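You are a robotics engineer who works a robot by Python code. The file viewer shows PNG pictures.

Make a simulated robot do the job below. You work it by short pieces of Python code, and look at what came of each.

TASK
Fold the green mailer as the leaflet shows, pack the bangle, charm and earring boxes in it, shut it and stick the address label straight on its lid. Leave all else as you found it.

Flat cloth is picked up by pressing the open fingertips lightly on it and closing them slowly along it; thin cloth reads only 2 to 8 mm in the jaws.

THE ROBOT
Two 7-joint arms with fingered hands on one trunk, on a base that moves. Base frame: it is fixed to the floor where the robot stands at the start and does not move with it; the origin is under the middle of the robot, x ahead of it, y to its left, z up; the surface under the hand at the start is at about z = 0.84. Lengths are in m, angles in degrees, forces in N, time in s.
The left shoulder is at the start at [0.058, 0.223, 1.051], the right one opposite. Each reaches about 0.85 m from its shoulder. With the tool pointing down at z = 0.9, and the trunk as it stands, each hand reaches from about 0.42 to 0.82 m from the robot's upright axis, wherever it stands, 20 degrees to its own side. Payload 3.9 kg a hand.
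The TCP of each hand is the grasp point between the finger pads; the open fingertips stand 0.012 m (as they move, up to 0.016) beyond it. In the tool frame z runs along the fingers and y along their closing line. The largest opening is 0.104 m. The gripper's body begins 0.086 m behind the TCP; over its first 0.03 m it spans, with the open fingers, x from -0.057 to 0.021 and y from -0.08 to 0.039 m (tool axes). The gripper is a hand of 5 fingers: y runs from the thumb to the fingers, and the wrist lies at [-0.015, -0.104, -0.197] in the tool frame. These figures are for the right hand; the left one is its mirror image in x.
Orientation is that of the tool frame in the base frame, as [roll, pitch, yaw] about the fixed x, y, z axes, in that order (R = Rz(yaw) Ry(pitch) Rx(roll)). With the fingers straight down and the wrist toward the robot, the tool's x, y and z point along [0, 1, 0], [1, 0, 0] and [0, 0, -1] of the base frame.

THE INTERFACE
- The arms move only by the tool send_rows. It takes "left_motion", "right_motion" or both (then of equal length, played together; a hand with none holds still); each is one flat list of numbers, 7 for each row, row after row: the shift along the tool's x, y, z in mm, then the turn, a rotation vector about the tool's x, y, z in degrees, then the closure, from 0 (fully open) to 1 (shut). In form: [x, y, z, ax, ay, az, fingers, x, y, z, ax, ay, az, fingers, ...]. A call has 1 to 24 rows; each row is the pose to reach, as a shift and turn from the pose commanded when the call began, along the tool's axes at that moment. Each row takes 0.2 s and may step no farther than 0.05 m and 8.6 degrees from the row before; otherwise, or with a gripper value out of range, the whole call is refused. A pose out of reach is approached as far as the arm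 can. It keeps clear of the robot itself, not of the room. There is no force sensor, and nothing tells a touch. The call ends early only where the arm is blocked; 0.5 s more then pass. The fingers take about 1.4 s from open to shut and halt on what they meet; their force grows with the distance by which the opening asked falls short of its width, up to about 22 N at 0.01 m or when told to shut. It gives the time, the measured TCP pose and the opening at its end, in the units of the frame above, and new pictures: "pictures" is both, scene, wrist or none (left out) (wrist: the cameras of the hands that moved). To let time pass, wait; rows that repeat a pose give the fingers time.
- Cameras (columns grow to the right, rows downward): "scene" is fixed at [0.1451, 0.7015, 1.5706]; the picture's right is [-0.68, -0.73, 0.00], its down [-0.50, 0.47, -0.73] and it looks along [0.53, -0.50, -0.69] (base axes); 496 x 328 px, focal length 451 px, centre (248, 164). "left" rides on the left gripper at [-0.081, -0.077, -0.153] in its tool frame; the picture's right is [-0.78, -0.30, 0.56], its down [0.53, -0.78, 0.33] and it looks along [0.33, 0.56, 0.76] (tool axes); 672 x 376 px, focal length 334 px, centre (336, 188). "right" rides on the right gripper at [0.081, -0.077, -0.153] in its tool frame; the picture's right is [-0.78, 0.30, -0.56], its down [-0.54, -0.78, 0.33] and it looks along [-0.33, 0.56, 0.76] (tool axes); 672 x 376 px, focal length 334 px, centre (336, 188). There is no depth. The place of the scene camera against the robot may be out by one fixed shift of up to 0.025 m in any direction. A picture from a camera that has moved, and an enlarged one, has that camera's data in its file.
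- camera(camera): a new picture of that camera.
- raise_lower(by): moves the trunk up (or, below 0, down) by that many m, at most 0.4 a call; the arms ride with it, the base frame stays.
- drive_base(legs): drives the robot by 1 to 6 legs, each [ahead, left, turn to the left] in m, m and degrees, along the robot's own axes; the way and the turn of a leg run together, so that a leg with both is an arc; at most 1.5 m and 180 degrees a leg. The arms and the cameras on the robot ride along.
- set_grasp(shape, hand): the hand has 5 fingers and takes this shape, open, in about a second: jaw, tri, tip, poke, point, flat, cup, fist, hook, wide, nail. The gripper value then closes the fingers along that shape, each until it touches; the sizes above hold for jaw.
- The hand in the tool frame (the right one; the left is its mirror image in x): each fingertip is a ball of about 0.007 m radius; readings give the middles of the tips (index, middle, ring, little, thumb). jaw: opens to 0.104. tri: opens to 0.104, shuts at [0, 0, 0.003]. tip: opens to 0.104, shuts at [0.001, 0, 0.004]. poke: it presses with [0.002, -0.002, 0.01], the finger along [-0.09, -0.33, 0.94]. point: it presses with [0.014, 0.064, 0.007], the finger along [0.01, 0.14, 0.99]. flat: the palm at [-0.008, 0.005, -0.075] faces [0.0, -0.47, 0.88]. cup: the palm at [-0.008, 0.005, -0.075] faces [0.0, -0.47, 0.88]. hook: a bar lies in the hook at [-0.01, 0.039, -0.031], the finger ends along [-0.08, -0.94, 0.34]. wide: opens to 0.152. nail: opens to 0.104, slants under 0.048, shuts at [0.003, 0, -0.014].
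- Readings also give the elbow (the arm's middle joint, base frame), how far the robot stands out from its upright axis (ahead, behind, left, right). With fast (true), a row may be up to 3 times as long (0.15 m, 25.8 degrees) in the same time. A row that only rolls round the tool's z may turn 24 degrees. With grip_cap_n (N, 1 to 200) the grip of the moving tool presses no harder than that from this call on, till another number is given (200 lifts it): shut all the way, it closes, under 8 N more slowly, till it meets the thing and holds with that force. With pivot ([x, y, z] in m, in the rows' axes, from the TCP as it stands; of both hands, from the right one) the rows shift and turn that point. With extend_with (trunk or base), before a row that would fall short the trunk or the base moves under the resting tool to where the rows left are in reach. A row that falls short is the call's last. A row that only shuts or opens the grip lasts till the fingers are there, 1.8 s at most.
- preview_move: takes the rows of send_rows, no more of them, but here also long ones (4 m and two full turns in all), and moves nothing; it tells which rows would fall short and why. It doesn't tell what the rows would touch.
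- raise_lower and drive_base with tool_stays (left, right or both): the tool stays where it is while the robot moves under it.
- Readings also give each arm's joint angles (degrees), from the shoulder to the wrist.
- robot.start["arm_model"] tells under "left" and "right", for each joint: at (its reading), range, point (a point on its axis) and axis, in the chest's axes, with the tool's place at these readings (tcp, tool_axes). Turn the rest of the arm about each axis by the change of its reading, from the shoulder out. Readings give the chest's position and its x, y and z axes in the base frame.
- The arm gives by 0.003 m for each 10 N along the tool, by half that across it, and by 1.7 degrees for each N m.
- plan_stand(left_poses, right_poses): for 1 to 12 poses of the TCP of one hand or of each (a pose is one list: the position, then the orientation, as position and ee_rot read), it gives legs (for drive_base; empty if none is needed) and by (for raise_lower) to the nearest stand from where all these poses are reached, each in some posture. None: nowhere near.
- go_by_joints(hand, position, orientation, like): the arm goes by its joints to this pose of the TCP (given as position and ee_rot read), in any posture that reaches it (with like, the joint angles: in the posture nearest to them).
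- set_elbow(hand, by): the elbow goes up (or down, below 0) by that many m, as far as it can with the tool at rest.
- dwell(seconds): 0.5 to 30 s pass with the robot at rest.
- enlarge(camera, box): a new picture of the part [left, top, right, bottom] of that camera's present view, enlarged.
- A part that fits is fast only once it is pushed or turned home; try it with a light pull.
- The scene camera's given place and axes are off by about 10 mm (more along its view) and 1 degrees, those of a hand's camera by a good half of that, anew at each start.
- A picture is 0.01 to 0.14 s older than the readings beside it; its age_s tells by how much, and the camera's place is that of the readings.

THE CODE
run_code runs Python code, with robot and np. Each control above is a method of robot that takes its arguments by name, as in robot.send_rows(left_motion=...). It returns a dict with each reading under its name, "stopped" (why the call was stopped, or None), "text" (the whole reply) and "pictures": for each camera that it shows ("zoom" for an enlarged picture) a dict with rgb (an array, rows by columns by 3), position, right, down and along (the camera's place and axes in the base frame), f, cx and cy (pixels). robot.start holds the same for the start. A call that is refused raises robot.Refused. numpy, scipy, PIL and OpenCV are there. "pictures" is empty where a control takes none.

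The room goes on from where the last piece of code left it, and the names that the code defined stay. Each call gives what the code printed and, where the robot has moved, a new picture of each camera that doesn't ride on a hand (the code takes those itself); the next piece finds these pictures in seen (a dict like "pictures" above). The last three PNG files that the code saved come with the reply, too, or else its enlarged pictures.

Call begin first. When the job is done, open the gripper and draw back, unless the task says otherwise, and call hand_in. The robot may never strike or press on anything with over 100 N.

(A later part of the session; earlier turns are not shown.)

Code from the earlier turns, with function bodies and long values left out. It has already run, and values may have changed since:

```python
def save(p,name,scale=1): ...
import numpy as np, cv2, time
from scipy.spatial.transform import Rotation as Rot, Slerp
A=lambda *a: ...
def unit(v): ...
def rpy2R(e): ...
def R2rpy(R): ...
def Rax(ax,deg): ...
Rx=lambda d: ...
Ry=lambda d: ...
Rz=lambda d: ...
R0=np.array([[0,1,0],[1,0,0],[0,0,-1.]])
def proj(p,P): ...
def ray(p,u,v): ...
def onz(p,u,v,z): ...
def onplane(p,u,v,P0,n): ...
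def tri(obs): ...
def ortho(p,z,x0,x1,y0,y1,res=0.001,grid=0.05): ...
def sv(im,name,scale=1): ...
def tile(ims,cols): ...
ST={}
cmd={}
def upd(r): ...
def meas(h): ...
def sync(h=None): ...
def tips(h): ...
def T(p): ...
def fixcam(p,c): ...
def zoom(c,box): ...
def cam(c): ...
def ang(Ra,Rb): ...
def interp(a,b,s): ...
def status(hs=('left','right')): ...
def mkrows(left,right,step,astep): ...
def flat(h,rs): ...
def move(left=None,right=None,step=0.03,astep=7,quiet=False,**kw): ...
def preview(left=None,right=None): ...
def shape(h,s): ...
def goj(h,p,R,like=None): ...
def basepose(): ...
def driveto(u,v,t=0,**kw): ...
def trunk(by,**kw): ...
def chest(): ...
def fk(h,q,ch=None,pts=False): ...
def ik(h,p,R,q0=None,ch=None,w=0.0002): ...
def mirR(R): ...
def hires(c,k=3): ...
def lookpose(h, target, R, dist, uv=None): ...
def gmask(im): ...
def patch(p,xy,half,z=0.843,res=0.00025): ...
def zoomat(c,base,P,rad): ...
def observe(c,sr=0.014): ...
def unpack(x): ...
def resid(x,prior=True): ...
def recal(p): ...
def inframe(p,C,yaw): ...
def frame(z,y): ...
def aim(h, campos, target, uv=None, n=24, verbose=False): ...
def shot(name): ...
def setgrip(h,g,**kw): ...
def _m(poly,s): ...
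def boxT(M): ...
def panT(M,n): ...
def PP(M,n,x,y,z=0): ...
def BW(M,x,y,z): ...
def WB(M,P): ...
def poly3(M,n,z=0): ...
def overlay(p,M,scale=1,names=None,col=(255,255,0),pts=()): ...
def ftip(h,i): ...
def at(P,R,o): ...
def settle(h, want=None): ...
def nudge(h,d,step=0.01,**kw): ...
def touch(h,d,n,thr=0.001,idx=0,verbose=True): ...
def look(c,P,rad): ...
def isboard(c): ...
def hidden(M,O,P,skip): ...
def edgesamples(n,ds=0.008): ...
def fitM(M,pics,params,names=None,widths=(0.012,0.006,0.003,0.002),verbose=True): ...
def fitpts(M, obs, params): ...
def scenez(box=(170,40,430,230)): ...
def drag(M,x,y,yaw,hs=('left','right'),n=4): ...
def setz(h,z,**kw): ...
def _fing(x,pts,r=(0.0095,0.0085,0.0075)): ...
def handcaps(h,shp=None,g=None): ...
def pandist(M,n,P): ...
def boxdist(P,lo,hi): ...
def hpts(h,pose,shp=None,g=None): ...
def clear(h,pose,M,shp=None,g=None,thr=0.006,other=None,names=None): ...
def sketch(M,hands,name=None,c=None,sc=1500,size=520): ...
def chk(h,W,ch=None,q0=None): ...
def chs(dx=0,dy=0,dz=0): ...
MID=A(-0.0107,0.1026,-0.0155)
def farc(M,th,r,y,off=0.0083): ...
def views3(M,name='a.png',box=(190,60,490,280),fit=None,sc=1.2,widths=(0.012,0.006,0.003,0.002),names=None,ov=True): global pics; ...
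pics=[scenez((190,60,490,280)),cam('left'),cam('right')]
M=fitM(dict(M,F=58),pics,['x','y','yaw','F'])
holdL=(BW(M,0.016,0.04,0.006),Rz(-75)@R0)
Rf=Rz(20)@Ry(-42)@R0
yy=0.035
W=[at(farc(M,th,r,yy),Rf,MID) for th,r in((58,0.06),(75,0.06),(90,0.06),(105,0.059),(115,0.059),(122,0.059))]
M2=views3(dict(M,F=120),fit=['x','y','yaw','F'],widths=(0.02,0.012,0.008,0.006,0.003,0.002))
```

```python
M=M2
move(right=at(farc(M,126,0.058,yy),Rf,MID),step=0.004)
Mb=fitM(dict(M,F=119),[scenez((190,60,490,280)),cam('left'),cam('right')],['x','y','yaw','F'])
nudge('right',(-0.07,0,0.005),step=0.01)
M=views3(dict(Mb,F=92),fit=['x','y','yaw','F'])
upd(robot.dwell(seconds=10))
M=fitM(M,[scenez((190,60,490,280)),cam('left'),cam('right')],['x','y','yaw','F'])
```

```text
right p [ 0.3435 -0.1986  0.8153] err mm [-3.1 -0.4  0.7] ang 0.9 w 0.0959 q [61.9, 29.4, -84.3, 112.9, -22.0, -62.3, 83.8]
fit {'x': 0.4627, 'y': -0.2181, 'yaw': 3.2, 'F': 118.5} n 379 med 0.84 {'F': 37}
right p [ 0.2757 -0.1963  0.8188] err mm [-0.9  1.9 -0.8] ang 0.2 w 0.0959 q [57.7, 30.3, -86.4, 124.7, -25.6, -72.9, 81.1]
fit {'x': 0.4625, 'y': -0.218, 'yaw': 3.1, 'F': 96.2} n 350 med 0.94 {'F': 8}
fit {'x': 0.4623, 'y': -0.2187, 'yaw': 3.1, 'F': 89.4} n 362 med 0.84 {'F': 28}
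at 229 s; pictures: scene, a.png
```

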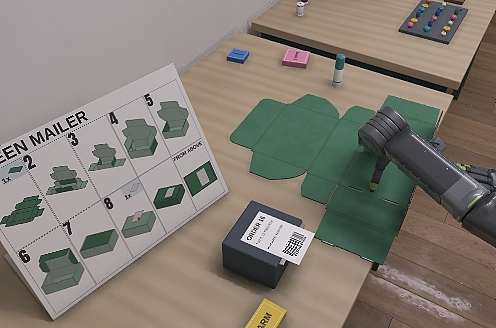

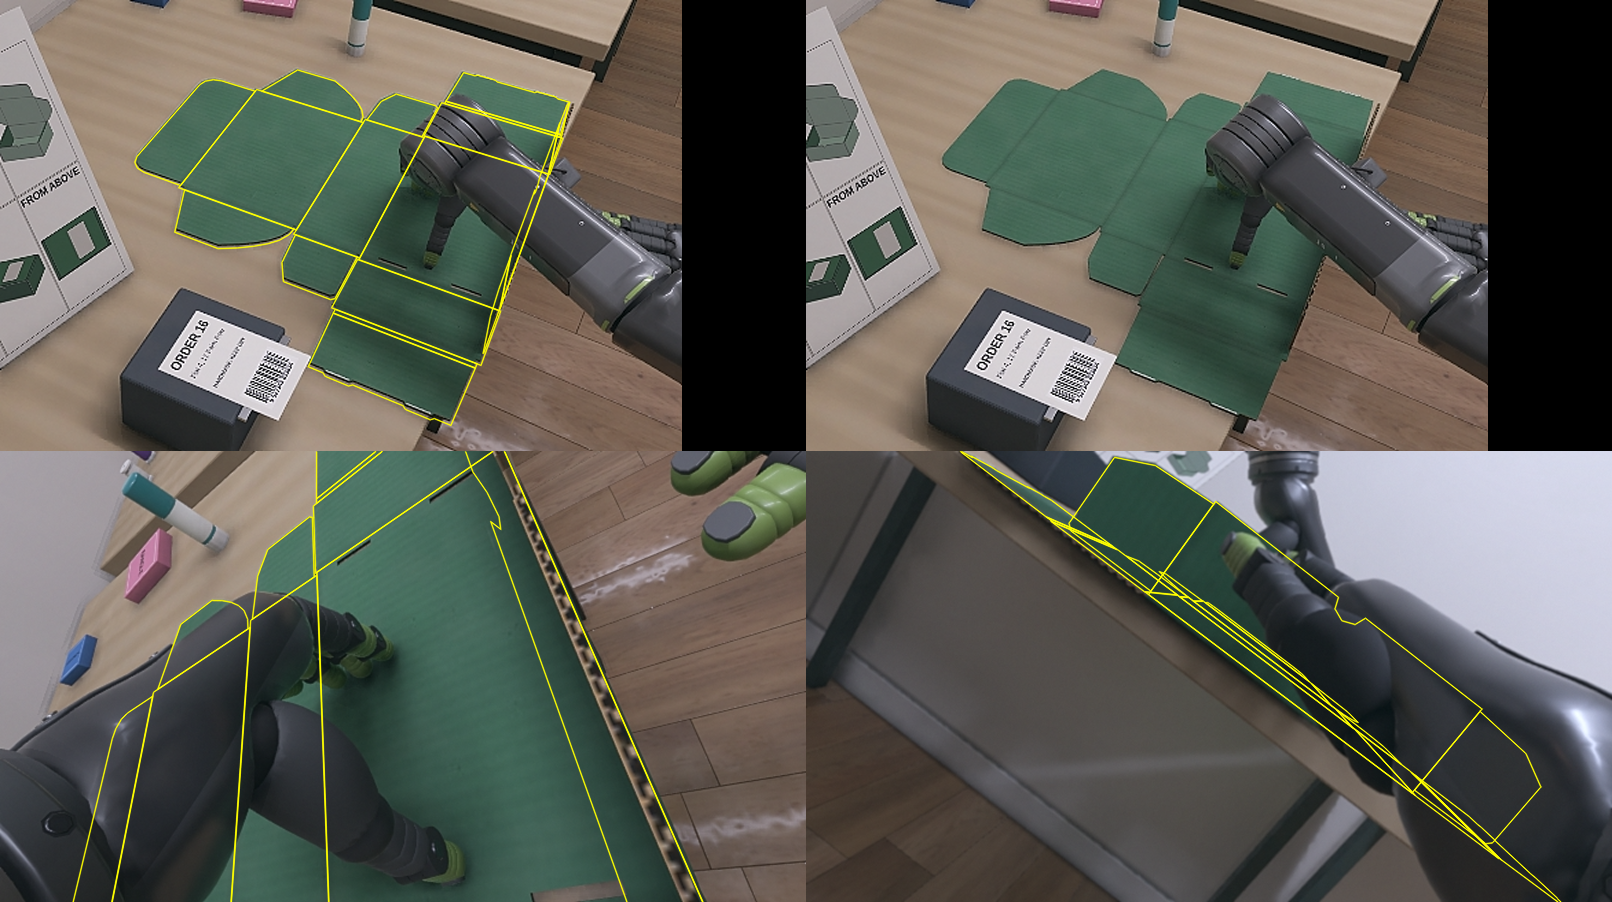

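```python
M['F']=88
nudge('left',(0,0,0.12),step=0.02,quiet=True)
move(right=[(cmd['right'][0]+A(0,-0.2,0.0),None),(cmd['right'][0]+A(0.0,-0.24,0.2),None)])
shape('right','hook'); print(ST['right_fingertips'])
move(right=(A(0.42,-0.45,1.08),Rz(15)@Ry(-20)@R0))
HK=A(-0.0114,0.0424,-0.0081)
def chain(M,thB):
    # pose of the back chain when pulled at the tuck end
    el=min(1,max(0,thB/30.)); return dict(M,B=thB,lid=-22*el,tuck=-7*el)
def hookpose(M,thB,pit,y=-0.02,yaw=10,xr=0.358):
    m=chain(M,thB); return at(PP(m,'tuck',xr,y,-0.0085),Rz(yaw)@Ry(-pit)@R0,HK)
Mt=dict(M,x=0.425,yaw=0,y=-0.215)
Mu=dict(Mt,x=0.46)
for bx in(-0.02,-0.06):
    ch=chs(bx-basepose()[0],0,0); print('base',bx)
    chk('left',[(BW(Mt,-0.0762,0.0,0.035),R0)],ch)
    chk('left',[at(BW(Mu,0.035,0.04,0.006),Rz(-25)@R0,A(-0.014,0.064,-0.001))],ch)
    chk('right',[hookpose(Mt,0,5)]+[hookpose(Mu,t,p) for t,p in((5,5),(30,5),(60,15),(90,30),(120,45))],ch)
for t,p in((15,5),(30,5),(60,15),(90,30),(120,45)):
    hl=at(BW(Mu,0.03,0.04,0.008),Rz(-25)@R0,A(-0.014,0.064,-0.001))
    print(t,clear('right',hookpose(Mu,t,p),chain(Mu,t),other=hpts('left',hl,'point'),thr=0.01),clear('left',hl,chain(Mu,t),'point',thr=0.01))
sketch(chain(Mu,120),[hpts('left',hl,'point'),hpts('right',hookpose(Mu,120,45))],'a.png',c=A(0.45,-0.215,1.02),sc=1000)
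```

```text
right p [ 0.2765 -0.4383  1.0192] err mm [-0.  -0.1 -0.4] ang 0.2 w 0.0959 q [81.8, 84.7, -66.7, 141.0, 28.9, -39.7, 67.3]
[[0.0074, 0.0365, -0.0145], [-0.0096, 0.0406, -0.0079], [-0.0279, 0.0331, -0.0143], [-0.0476, 0.0242, -0.0297], [0.0472, 0.0498, -0.0429]]
right p [ 0.4183 -0.4512  1.0788] err mm [-1.7 -1.2 -1.2] ang 0.2 w 0.0399 q [105.6, 54.1, -70.5, 97.9, 69.7, -64.7, 31.4]
base -0.02
   [ 0.349 -0.215  0.877] [  87.   16.  -80.  131.   49. -114.  102.] 
   [ 0.443 -0.135  0.847] [ 56.  31. -46. 123.  41. -95.  38.] 
   [ 0.74  -0.231  0.823] [ 90.  -2. -82.  30.  60. -49.  29.] 
   [ 0.775 -0.231  0.833] [ 92. -12. -77.   7.  66. -42.  14.] SHORT 0.012 2.8
   [ 0.763 -0.231  0.883] [ 97. -12. -76.   7.  67. -49.  13.] SHORT 0.004 1.1
   [ 0.704 -0.231  1.004] [102.  11. -76.  62.  52. -65.  44.] 
   [ 0.592 -0.229  1.075] [103.  24. -73. 102.  37. -79.  65.] 
   [ 0.458 -0.228  1.077] [ 101.   26.  -75.  134.   19. -101.   82.] 
base -0.06
   [ 0.349 -0.215  0.877] [  80.   17.  -73.  125.   43. -114.   89.] 
   [ 0.443 -0.135  0.847] [ 57.  28. -44. 115.  40. -93.  32.] 
   [ 0.74  -0.231  0.823] [ 91. -12. -77.   7.  65. -40.  14.] SHORT 0.015 3.6
   [ 0.775 -0.231  0.833] [ 91. -11. -77.   7.  64. -36.  14.] SHORT 0.036 7.9
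   [ 0.763 -0.231  0.883] [ 96. -12. -72.   7.  62. -42.  13.] SHORT 0.026 6.4
   [ 0.704 -0.231  1.004] [102.   4. -74.  45.  54. -59.  34.] 
   [ 0.592 -0.229  1.075] [101.  21. -71.  93.  36. -74.  60.] 
   [ 0.458 -0.228  1.077] [ 96.  27. -72. 128.  16. -94.  76.] 
15 {'tuck': 'idx2:-8 ring2:-8 mid2:-8'} {'base': 'idx2:-2', 'table': 'idx2:2'}
30 {'tuck': 'idx2:-8 ring2:-8 mid2:-8'} {'base': 'idx2:-2', 'table': 'idx2:2'}
60 {'tuck': 'idx2:-8 mid1:-8 ring2:-8'} {'base': 'idx2:-2', 'table': 'idx2:2'}
90 {'tuck': 'ring1:-8 idx1:-7 ring2:-6'} {'base': 'idx2:-2', 'table': 'idx2:2'}
120 {'tuck': 'idx2:-8 idx1:-8 ring2:-7'} {'base': 'idx2:-2', 'B': 'lit0:9 ring0:10', 'lid': 'palm:1 lit0:2 ring0:4', 'wL': 'palm:1 lit0:2', 'table': 'idx2:2'}
at 240 s; pictures: scene, a.png
```

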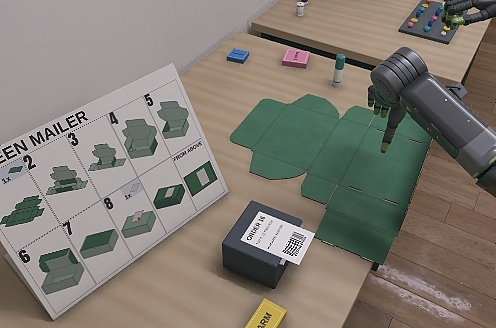

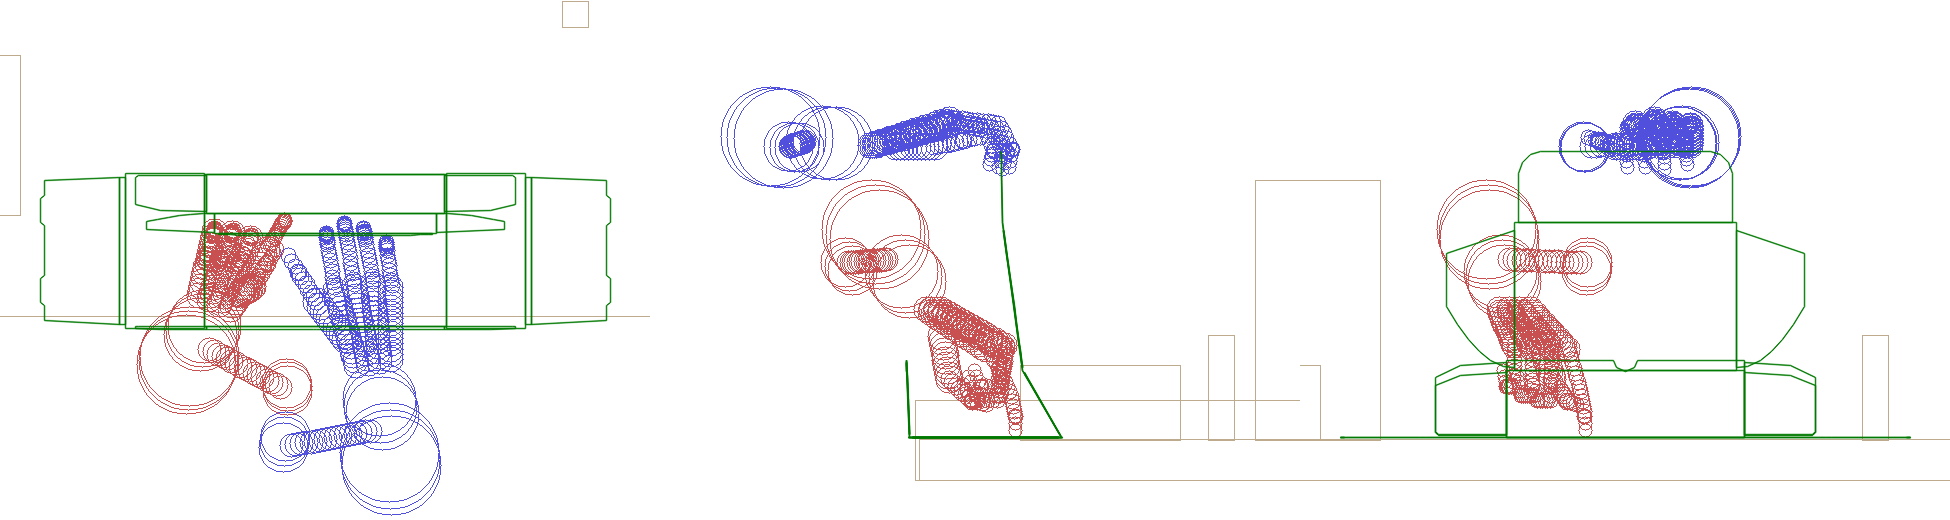

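```python
for bx,by in((-0.02,-0.13),(-0.02,-0.08)):
    ch=chs(bx-basepose()[0],by-basepose()[1],0); print('base',bx,by)
    chk('left',[(BW(Mt,-0.0762,0.03,0.035),R0),(BW(Mt,-0.0762,0.03,0.11),R0),(BW(Mt,-0.0762,0.03,0.035),Ry(12)@R0)],ch)
    chk('left',[at(BW(Mu,0.03,0.04,0.006),Rz(-15)@R0,A(-0.014,0.064,-0.001))],ch)
    chk('right',[hookpose(Mt,8,15,xr=0.40),hookpose(Mt,8,15)]+[hookpose(Mu,t,p) for t,p in((15,15),(30,15),(60,20),(90,30),(120,40))],ch)
```

```text
base -0.02 -0.13
   [ 0.349 -0.185  0.877] [  89.    7.  -82.  124.   49. -114.  104.] 
   [ 0.349 -0.185  0.952] [ 101.    7.  -76.  122.   64. -114.  105.] 
   [ 0.349 -0.185  0.877] [  92.    9.  -80.  117.   64. -107.  101.] 
   [ 0.432 -0.145  0.847] [  60.   13.  -55.  118.   27. -106.   53.] 
   [ 0.784 -0.231  0.832] [ 89.   7. -81.  33.  58. -37.  25.] 
   [ 0.742 -0.231  0.832] [ 87.  18. -81.  56.  46. -44.  42.] 
   [ 0.775 -0.231  0.847] [ 89.  11. -79.  40.  54. -41.  30.] 
   [ 0.766 -0.231  0.876] [ 91.  13. -79.  47.  53. -45.  32.] 
   [ 0.706 -0.23   1.001] [ 99.  25. -76.  74.  49. -60.  44.] 
   [ 0.592 -0.229  1.075] [102.  37. -71. 107.  41. -74.  61.] 
   [ 0.455 -0.229  1.08 ] [101.  44. -69. 140.  32. -92.  77.] 
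base -0.02 -0.08
   [ 0.349 -0.185  0.877] [  89.   -2.  -82.  115.   48. -114.  104.] 
   [ 0.349 -0.185  0.952] [ 101.   -2.  -77.  113.   62. -114.  105.] 
   [ 0.349 -0.185  0.877] [  92.    0.  -81.  109.   62. -107.  102.] 
   [ 0.432 -0.145  0.847] [  62.    6.  -59.  112.   24. -107.   55.] 
   [ 0.784 -0.231  0.832] [ 88.  14. -79.  37.  61. -37.  21.] 
   [ 0.742 -0.231  0.832] [ 86.  24. -80.  59.  50. -43.  37.] 
   [ 0.775 -0.231  0.847] [ 88.  17. -77.  43.  57. -40.  25.] 
   [ 0.766 -0.231  0.876] [ 90.  19. -77.  49.  56. -44.  27.] 
   [ 0.706 -0.23   1.001] [ 98.  31. -74.  76.  52. -58.  40.] 
   [ 0.592 -0.229  1.075] [100.  45. -69. 109.  45. -70.  56.] 
   [ 0.455 -0.229  1.08 ] [ 99.  56. -65. 142.  36. -83.  73.]
at 240 s; pictures: none, as the robot has not moved
```

```python
move(left=(A(0.33,-0.12,1.04),Rz(-20)@R0),right=(A(0.36,-0.47,1.1),Rz(15)@Ry(-20)@R0))
driveto(-0.025,-0.15,0)
setgrip('left',0.35)
Rb=Rz(M['yaw'])@R0
pin=BW(M,-0.077,0.028,0.036)
r=preview(left=[(pin+A(0,0,0.09),Rb),(pin,Rb),(BW(Mt,-0.077,0.028,0.036),R0)])
move(left=(pin+A(0,0,0.09),Rb))
M=views3(M,fit=['x','y','yaw'])
```

```text
left p [ 0.3282 -0.1188  1.0397] err mm [-1.8  1.2 -0.3] ang 0.4 w 0.0961 q [102.9, 35.1, -65.0, 103.0, 72.8, -90.2, 44.8]
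right p [ 0.3585 -0.4693  1.1003] err mm [-1.5  0.7  0.3] ang 0.2 w 0.0399 q [109.0, 62.6, -69.3, 108.1, 74.2, -68.3, 33.4]
base [-0.0232 -0.156  -0.4   ] None
every row is in reach
left fingertips at the last pose, as now bent (base frame): [[0.426, -0.079, 0.872], [0.423, -0.062, 0.872], [0.418, -0.047, 0.876], [0.413, -0.032, 0.888], [0.347, -0.095, 0.873]]
left p [ 0.386  -0.1967  0.9681] err mm [ 2.2 -1.8  0.4] ang 0.3 w 0.0691 q [114.4, 11.6, -86.9, 116.0, 71.8, -99.8, 105.4]
fit {'x': 0.4629, 'y': -0.2182, 'yaw': 3.3} n 467 med 0.86 {}
at 250 s; pictures: scene, a.png
```

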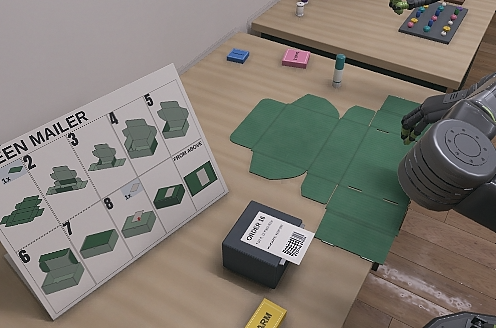

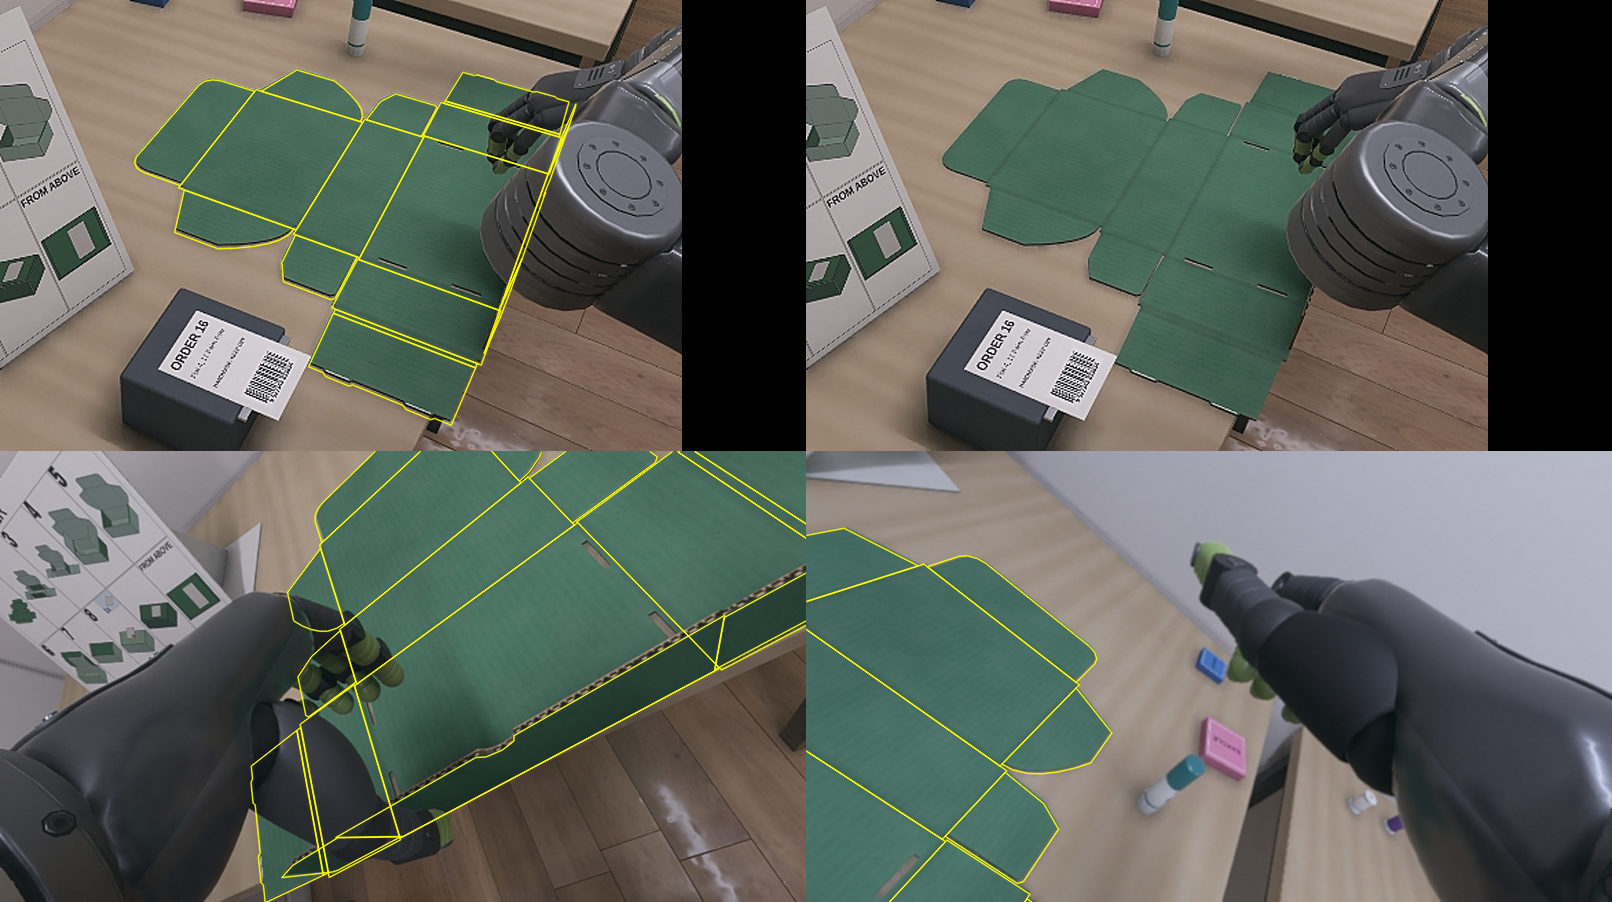

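```python
M['F']=89
move(left=(BW(M,-0.077,0.028,0.036),Rz(M['yaw'])@R0),step=0.015)
setgrip('left',1,grip_cap_n=14); status(['left']); print(ST['left_fingertips'])
M=drag(M,0.425,-0.215,0,hs=('left',))
M=views3(M,fit=['x','y','yaw'])
def rotabout(pose,P,ax,deg): R=Rax(ax,deg); return (np.array(P)+R@(pose[0]-np.array(P)),R@pose[1])
EDGE=A(0.394,-0.215,0.8412); pre=cmd['left']
move(left=[rotabout(pre,EDGE,(0,1,0),-a) for a in(2,4,6,8)],step=0.004,astep=1)
Mt=dict(M,pitch=-7,dz=0.004,B=-2,lid=-1)
Mt=views3(Mt,'b.png',fit=['x','y','yaw','pitch','dz','B'],widths=(0.025,0.015,0.008,0.004,0.002))
print(PP(Mt,'tuck',0.374,0))
```

```text
left p [ 0.3852 -0.1945  0.8767] err mm [ 0.8  0.1 -1. ] ang 0.2 w 0.0691 q [106.9, 10.7, -96.4, 119.1, 60.7, -95.8, 111.8]
left p [ 0.3852 -0.1945  0.8765] err mm [ 0.8  0.1 -1.2] ang 0.3 w 0.0001 q [106.9, 10.7, -96.4, 119.1, 60.7, -95.8, 111.7]
[[-0.0059, 0.0034, 0.0044], [0.0109, 0.004, 0.0039], [0.0284, 0.0018, 0.001], [0.0424, 0.0433, -0.0126], [0.0007, -0.0103, 0.0028]]
left p [ 0.3484 -0.1872  0.8772] err mm [ 0.4 -0.2 -0.5] ang 0.4 w 0.0001 q [106.6, 11.3, -96.3, 126.3, 60.8, -97.4, 115.1]
fit {'x': 0.4277, 'y': -0.2057, 'yaw': 5.6} n 399 med 0.74 {}
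left p [ 0.3436 -0.1878  0.8699] err mm [ 0.2 -0.8 -1. ] ang 0.2 w 0.0001 q [106.5, 7.9, -100.5, 130.4, 52.4, -102.0, 122.1]
fit {'x': 0.4284, 'y': -0.2117, 'yaw': 5.8, 'pitch': -6.5, 'dz': 0.0, 'B': -2.8} n 415 med 0.65 {'B': 0}
[ 0.7996 -0.174   0.8666]
at 260 s; pictures: scene, a.png, b.png
```

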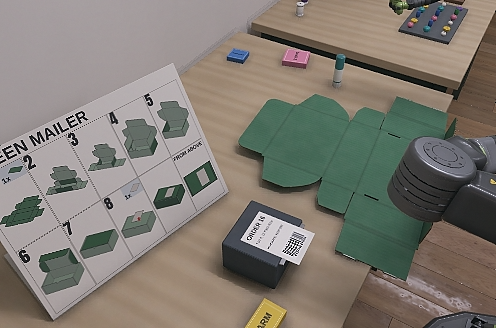

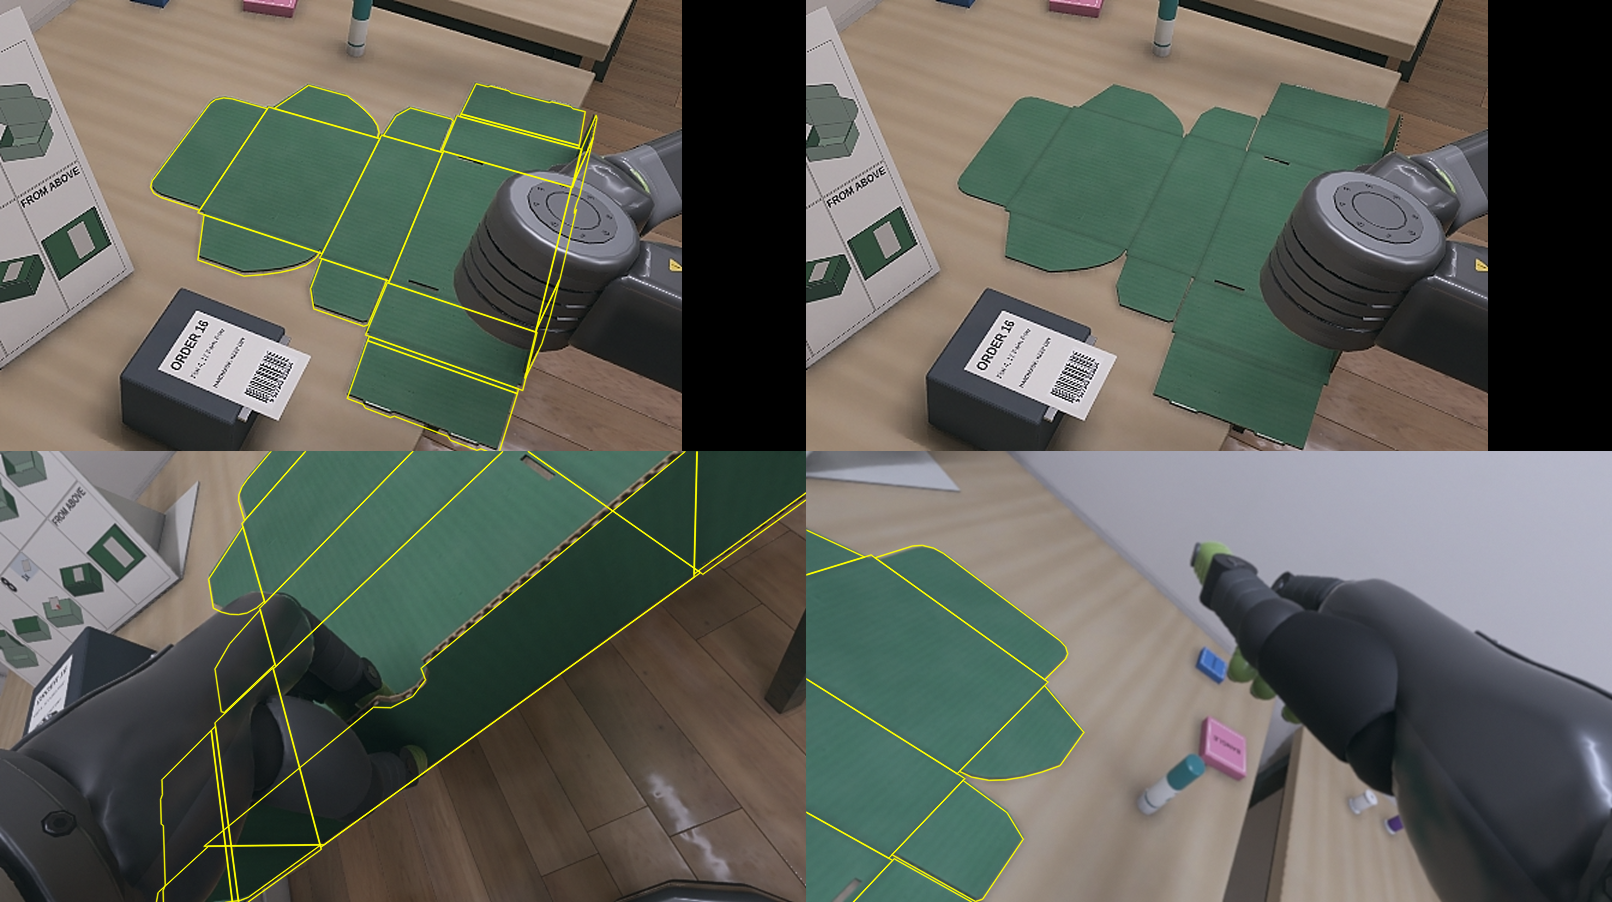

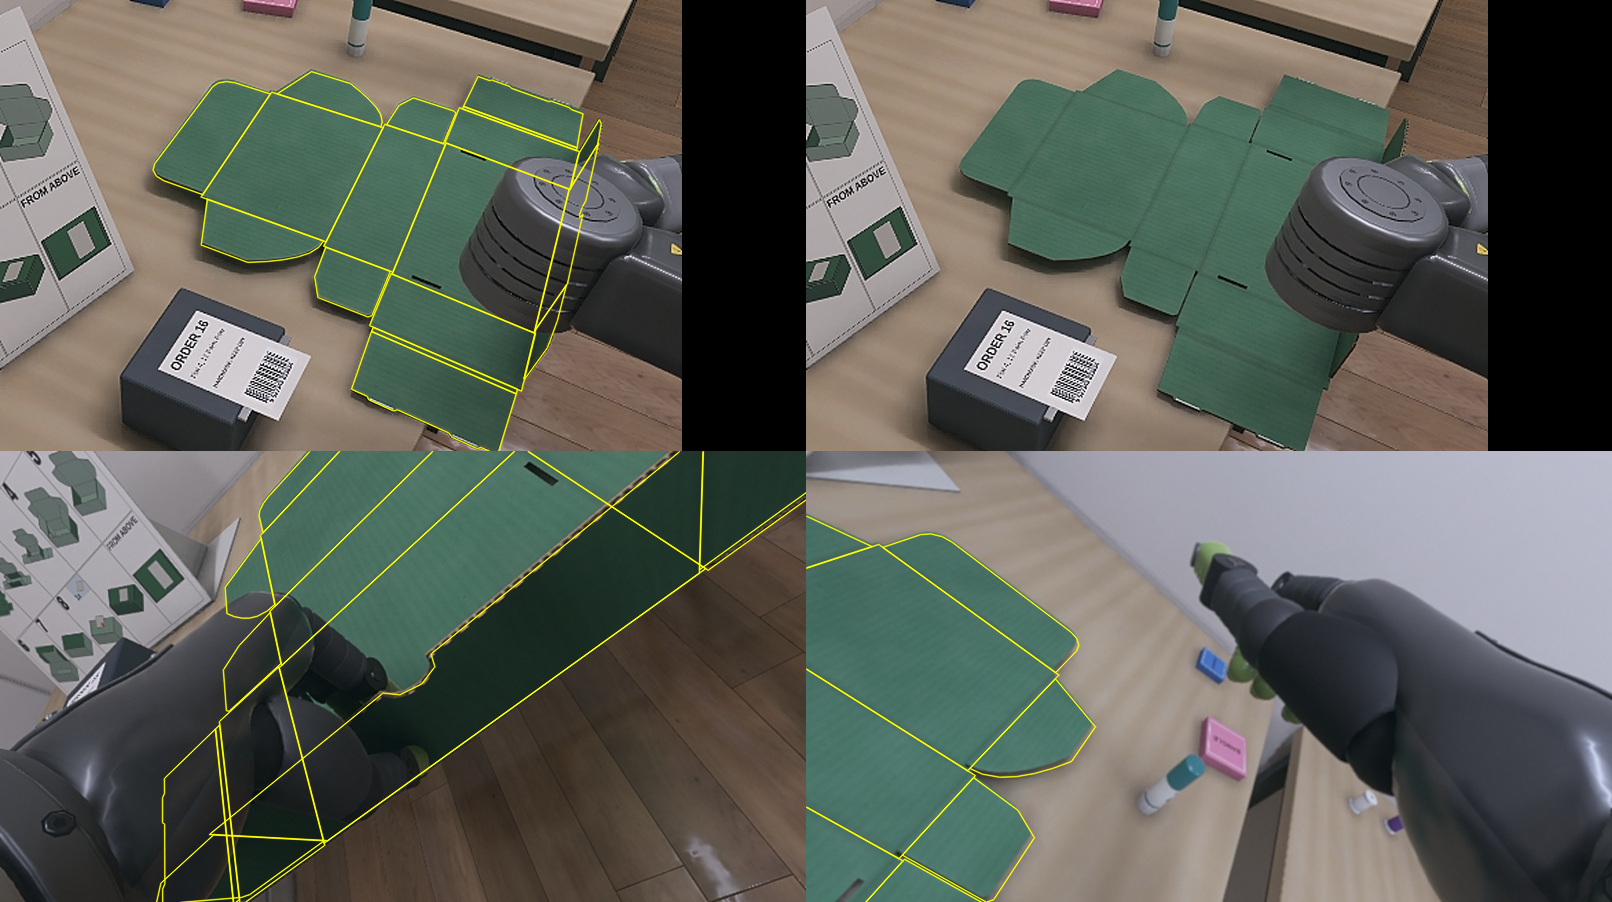

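```python
pre=rotabout(pre,A(0.40,-0.21,0),(0,0,1),-7)
move(left=[rotabout(pre,EDGE,(0,1,0),-a) for a in(8,10,12)],step=0.003,astep=1)
Mt=dict(Mt,yaw=0,pitch=-10,dz=0.005,B=-2,lid=-1)
Mt=views3(Mt,'a.png',fit=['x','y','yaw','pitch','dz','B'],widths=(0.03,0.02,0.015,0.008,0.004,0.002))
print(PP(Mt,'tuck',0.374,0))
```

```text
left p [ 0.3432 -0.1808  0.8687] err mm [-1.4  0.   0.7] ang 0.2 w 0.0001 q [109.1, 9.4, -103.8, 134.7, 47.2, -99.6, 119.5]
fit {'x': 0.429, 'y': -0.2039, 'yaw': 3.2, 'pitch': -9.7, 'dz': 0.0048, 'B': -2.9} n 414 med 0.68 {'B': 0}
[ 0.7997 -0.1835  0.8924]
at 262 s; pictures: scene, a.png
```

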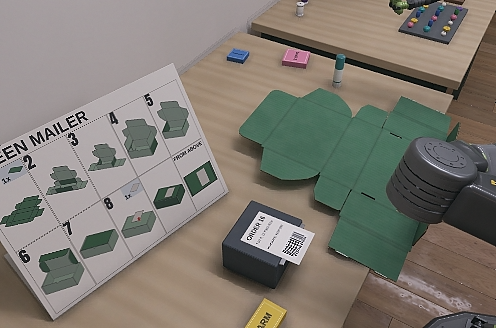

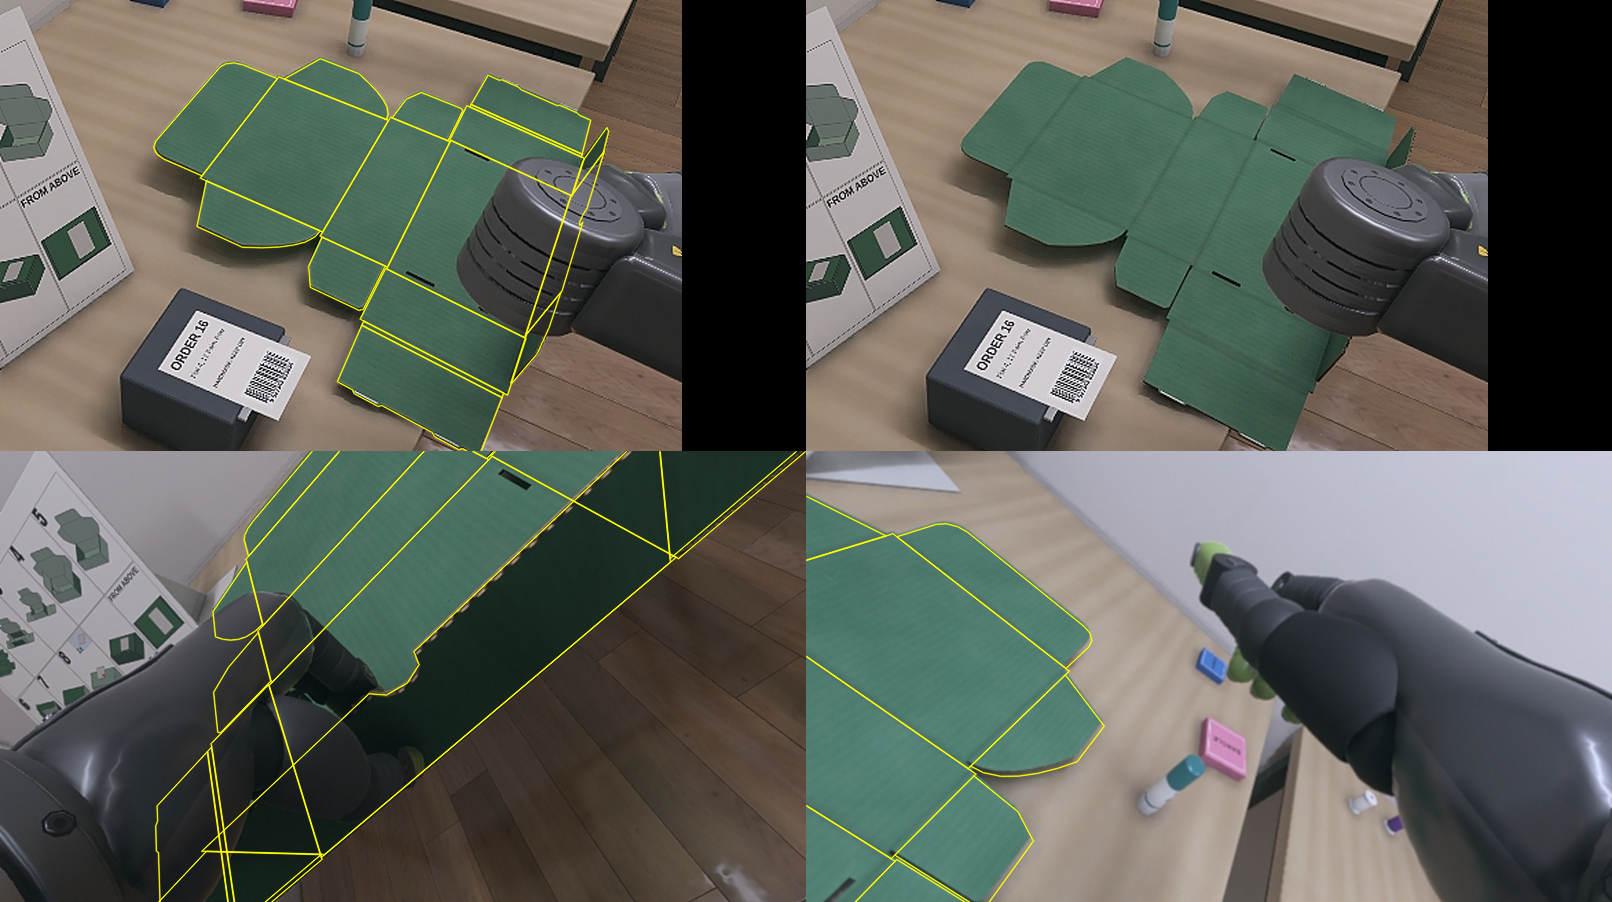

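```python
HI=ftip('right',0); dl=unit(ftip('right',3)-HI); Ral=Rot.align_vectors([[-1,0,0]],[dl])[0].as_matrix()
def hookp(m,pit,xr,off=0.0085,y=0.005): return at(PP(m,'tuck',xr,y,-off),Rz(m['yaw'])@Ry(-pit)@R0@Ral,HI)
W=[hookp(Mt,15,0.40,-0.08),hookp(Mt,15,0.398,0.015),hookp(Mt,15,0.362,0.015),hookp(Mt,15,0.36,0.009)]
W=[(A(0.62,-0.33,1.08),W[0][1])]+W
for w in W: print(clear('right',w,Mt,other=hpts('left',cmd['left']),thr=0.01))
chk('right',W); r=preview(right=W)
```

```text
{}
{}
{}
{'tuck': 'lit1:-4 idx1:-4 idx2:-2'}
{'tuck': 'lit1:-7 idx2:-6 idx1:-6'}
   [ 0.62 -0.33  1.08] [105.  44. -69.  85.  79. -63.  29.] 
   [ 0.793 -0.189  0.949] [100.  -6. -62.   7.  81. -41.  -9.] SHORT 0.006 1.6
   [ 0.8   -0.189  0.855] [ 91.  -6. -61.   7.  81. -32. -14.] SHORT 0.013 2.8
   [ 0.765 -0.191  0.851] [ 92.  -8. -59.   3.  84. -37. -18.] SHORT 0.009 2.0
   [ 0.762 -0.191  0.857] [ 93.  -8. -59.   3.  83. -38. -18.] SHORT 0.010 2.5
right hand would fall short: row 2, 3 (row 2: the arm is stretched; short by 0.017 m and 0.0 degrees; another posture of the arm reaches the last pose; with extend_with the robot looks for a place from which the rows are in reach)
right fingertips at the last pose, as now bent (base frame): [[0.807, 0.044, 0.883], [0.821, 0.034, 0.875], [0.826, 0.015, 0.875], [0.826, -0.01, 0.882], [0.792, 0.076, 0.92]]
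at 262 s; pictures: scene
```

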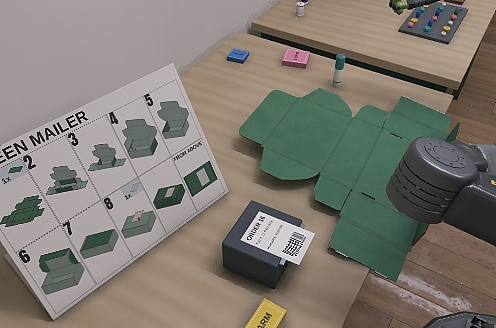

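```python
keep=cmd['left']
r=upd(robot.drive_base(legs=[[0.015,0,13]],tool_stays='left')); print(r['stopped'],basepose()); sync(); print(keep[0]-cmd['left'][0]); status()
Mt=views3(Mt,'a.png',fit=['x','y','yaw','pitch','dz','B'])
print(PP(Mt,'tuck',0.374,0))
W=[hookp(Mt,8,0.40,-0.08,-0.005),hookp(Mt,8,0.396,0.014,-0.005),hookp(Mt,8,0.366,0.014,-0.005)]
W=[(A(0.64,-0.30,1.08),W[0][1])]+W
for w in W: print(clear('right',w,Mt,other=hpts('left',cmd['left']),thr=0.01))
chk('right',W); r=preview(right=W)
```

```text
None [-0.0066 -0.1571 12.7   ]
[-0.0002  0.0001  0.0004]
left p [ 0.3448 -0.1809  0.8676] err mm [0. 0. 0.] ang 0.0 w 0.0001 q [107.7, -1.4, -101.9, 128.4, 44.9, -94.7, 113.1]
right p [ 0.5924 -0.2799  1.0992] err mm [0. 0. 0.] ang 0.0 w 0.0399 q [108.6, 62.3, -68.8, 108.0, 74.0, -68.6, 33.4]
fit {'x': 0.4289, 'y': -0.2032, 'yaw': 2.9, 'pitch': -9.7, 'dz': 0.0055, 'B': -2.9} n 401 med 0.59 {'B': 0}
[ 0.7996 -0.1845  0.8932]
{}
{}
{}
{'tuck': 'idx1:2 idx2:2 lit1:2'}
   [ 0.64 -0.3   1.08] [107.  58. -69.  91.  81. -72.  35.] 
   [ 0.79  -0.201  0.953] [ 97.  29. -74.  49.  77. -53.  20.] 
   [ 0.796 -0.2    0.859] [ 88.  28. -75.  46.  76. -44.  18.] 
   [ 0.766 -0.202  0.856] [ 87.  34. -76.  60.  70. -44.  29.] 
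every row is in reach
right fingertips at the last pose, as now bent (base frame): [[0.815, 0.036, 0.88], [0.829, 0.025, 0.871], [0.834, 0.007, 0.871], [0.835, -0.018, 0.879], [0.805, 0.07, 0.917]]
at 265 s; pictures: scene, a.png
```

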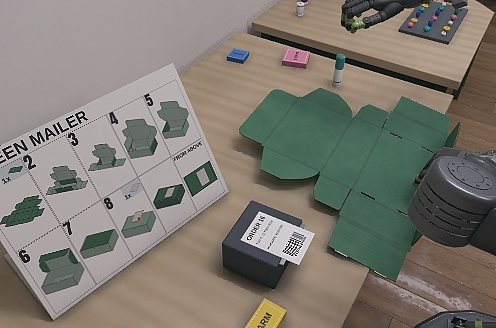

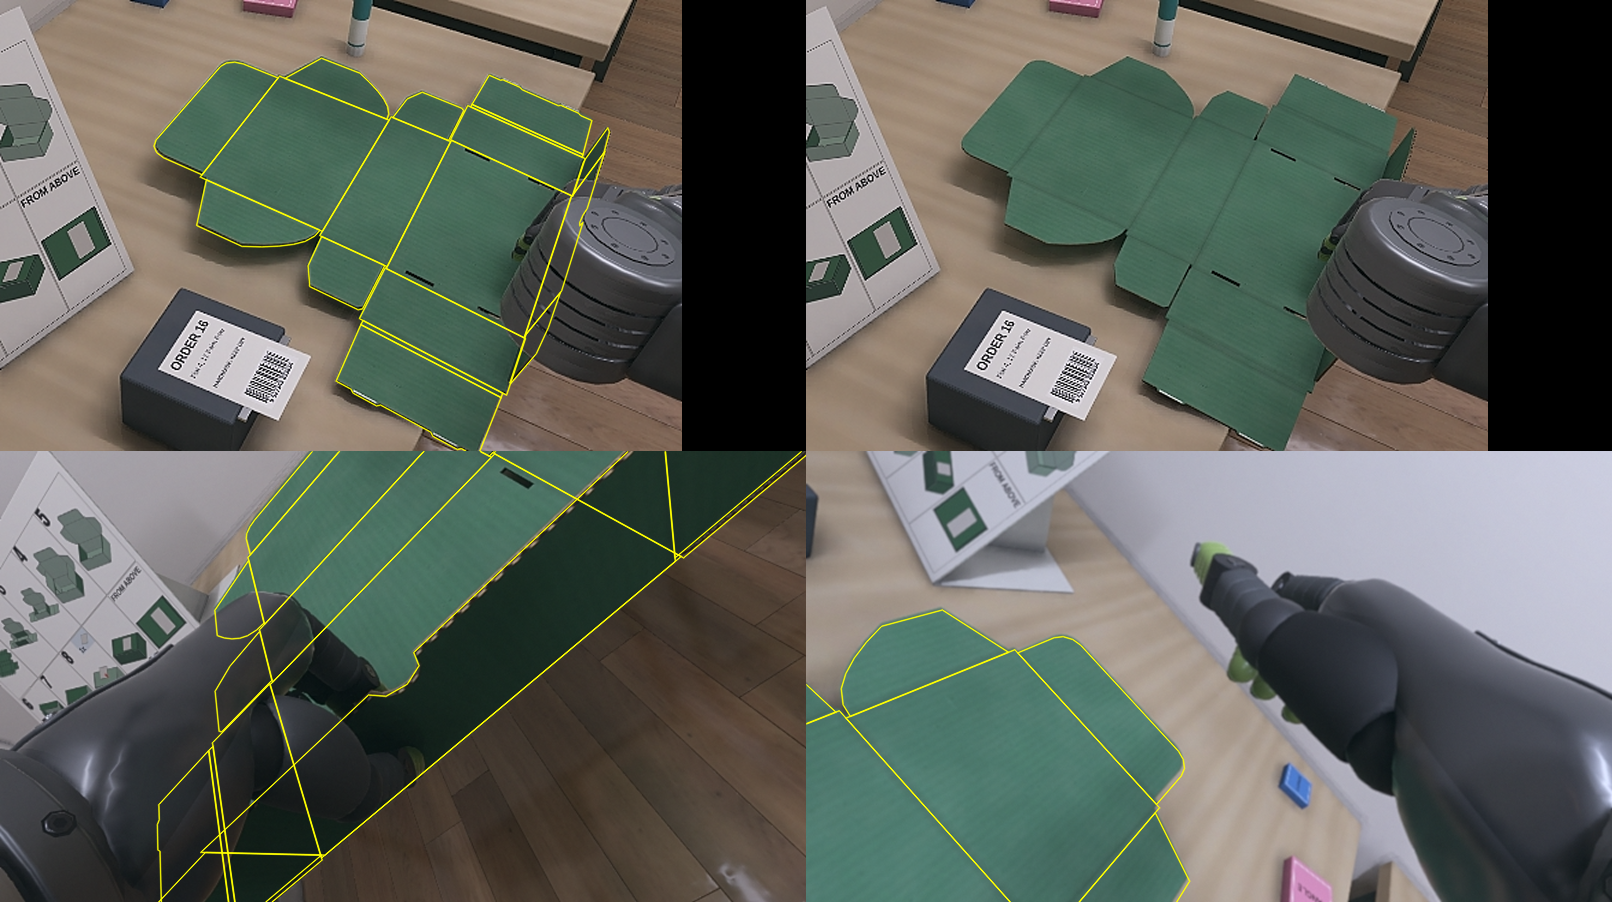

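```python
move(right=W[:2]); move(right=W[2],step=0.015); move(right=hookp(Mt,8,0.362,0.014,-0.005),step=0.008)
sv(tile([look('scene',PP(Mt,'tuck',0.374,0),0.06),look('right',PP(Mt,'tuck',0.374,0),0.06)],2),'a.png',1.3)
```

```text
right p [ 0.79   -0.2003  0.9524] err mm [-0.1  0.2 -1. ] ang 0.2 w 0.0399 q [96.2, 28.5, -71.9, 48.6, 75.8, -53.6, 19.8]
right p [ 0.7967 -0.2016  0.86  ] err mm [ 1.  -1.4  0.5] ang 0.2 w 0.0399 q [88.6, 27.7, -73.4, 45.9, 75.8, -44.4, 17.4]
right p [ 0.7625 -0.2021  0.8566] err mm [ 0.6 -0.2  0.6] ang 0.2 w 0.0399 q [87.8, 34.8, -77.0, 61.4, 70.0, -44.5, 30.2]
at 272 s; pictures: scene, a.png
```

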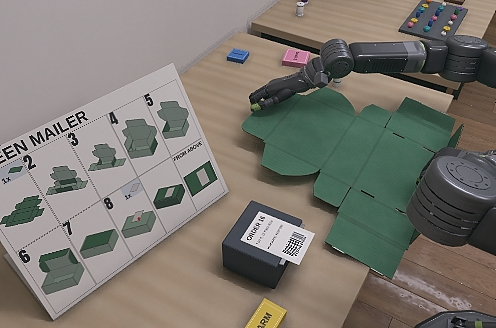

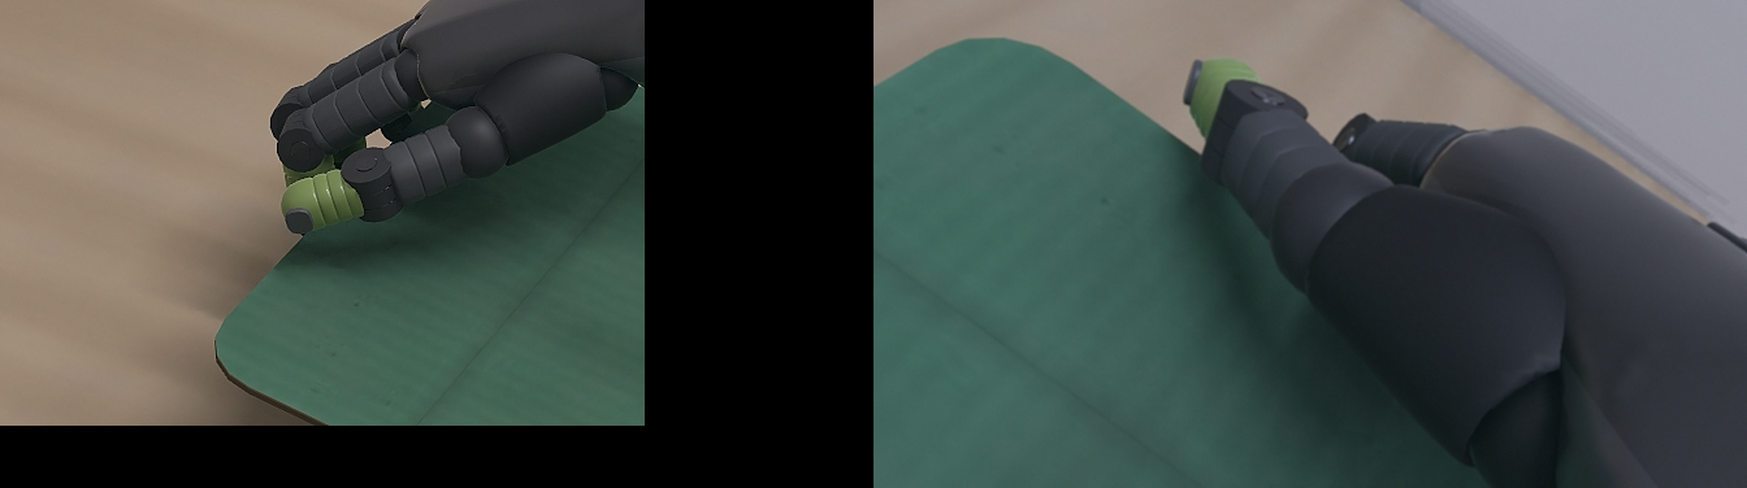

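```python
Mt=views3(Mt,'a.png',fit=['x','y','yaw','pitch','roll','dz','B','lid','tuck'],widths=(0.02,0.012,0.008,0.004,0.002))
print(clear('right',meas('right'),Mt,thr=0.01)); R_,t_=panT(Mt,'tuck'); print((tips('right')-t_)@R_)
```

```text
fit {'x': 0.4282, 'y': -0.2093, 'yaw': 0.9, 'pitch': -10.1, 'roll': 0.3, 'dz': 0.0027, 'B': -4.1, 'lid': 0.9, 'tuck': -0.3} n 321 med 0.65 {'B': 0, 'lid': 0, 'tuck': 51}
{'tuck': 'idx1:-0 idx2:1 lit1:2'}
[[ 0.3636  0.0129 -0.0139]
 [ 0.3727 -0.0019 -0.0232]
 [ 0.3717 -0.0207 -0.0231]
 [ 0.3653 -0.0457 -0.0138]
 [ 0.368   0.0492  0.0232]]
at 272 s; pictures: a.png
```

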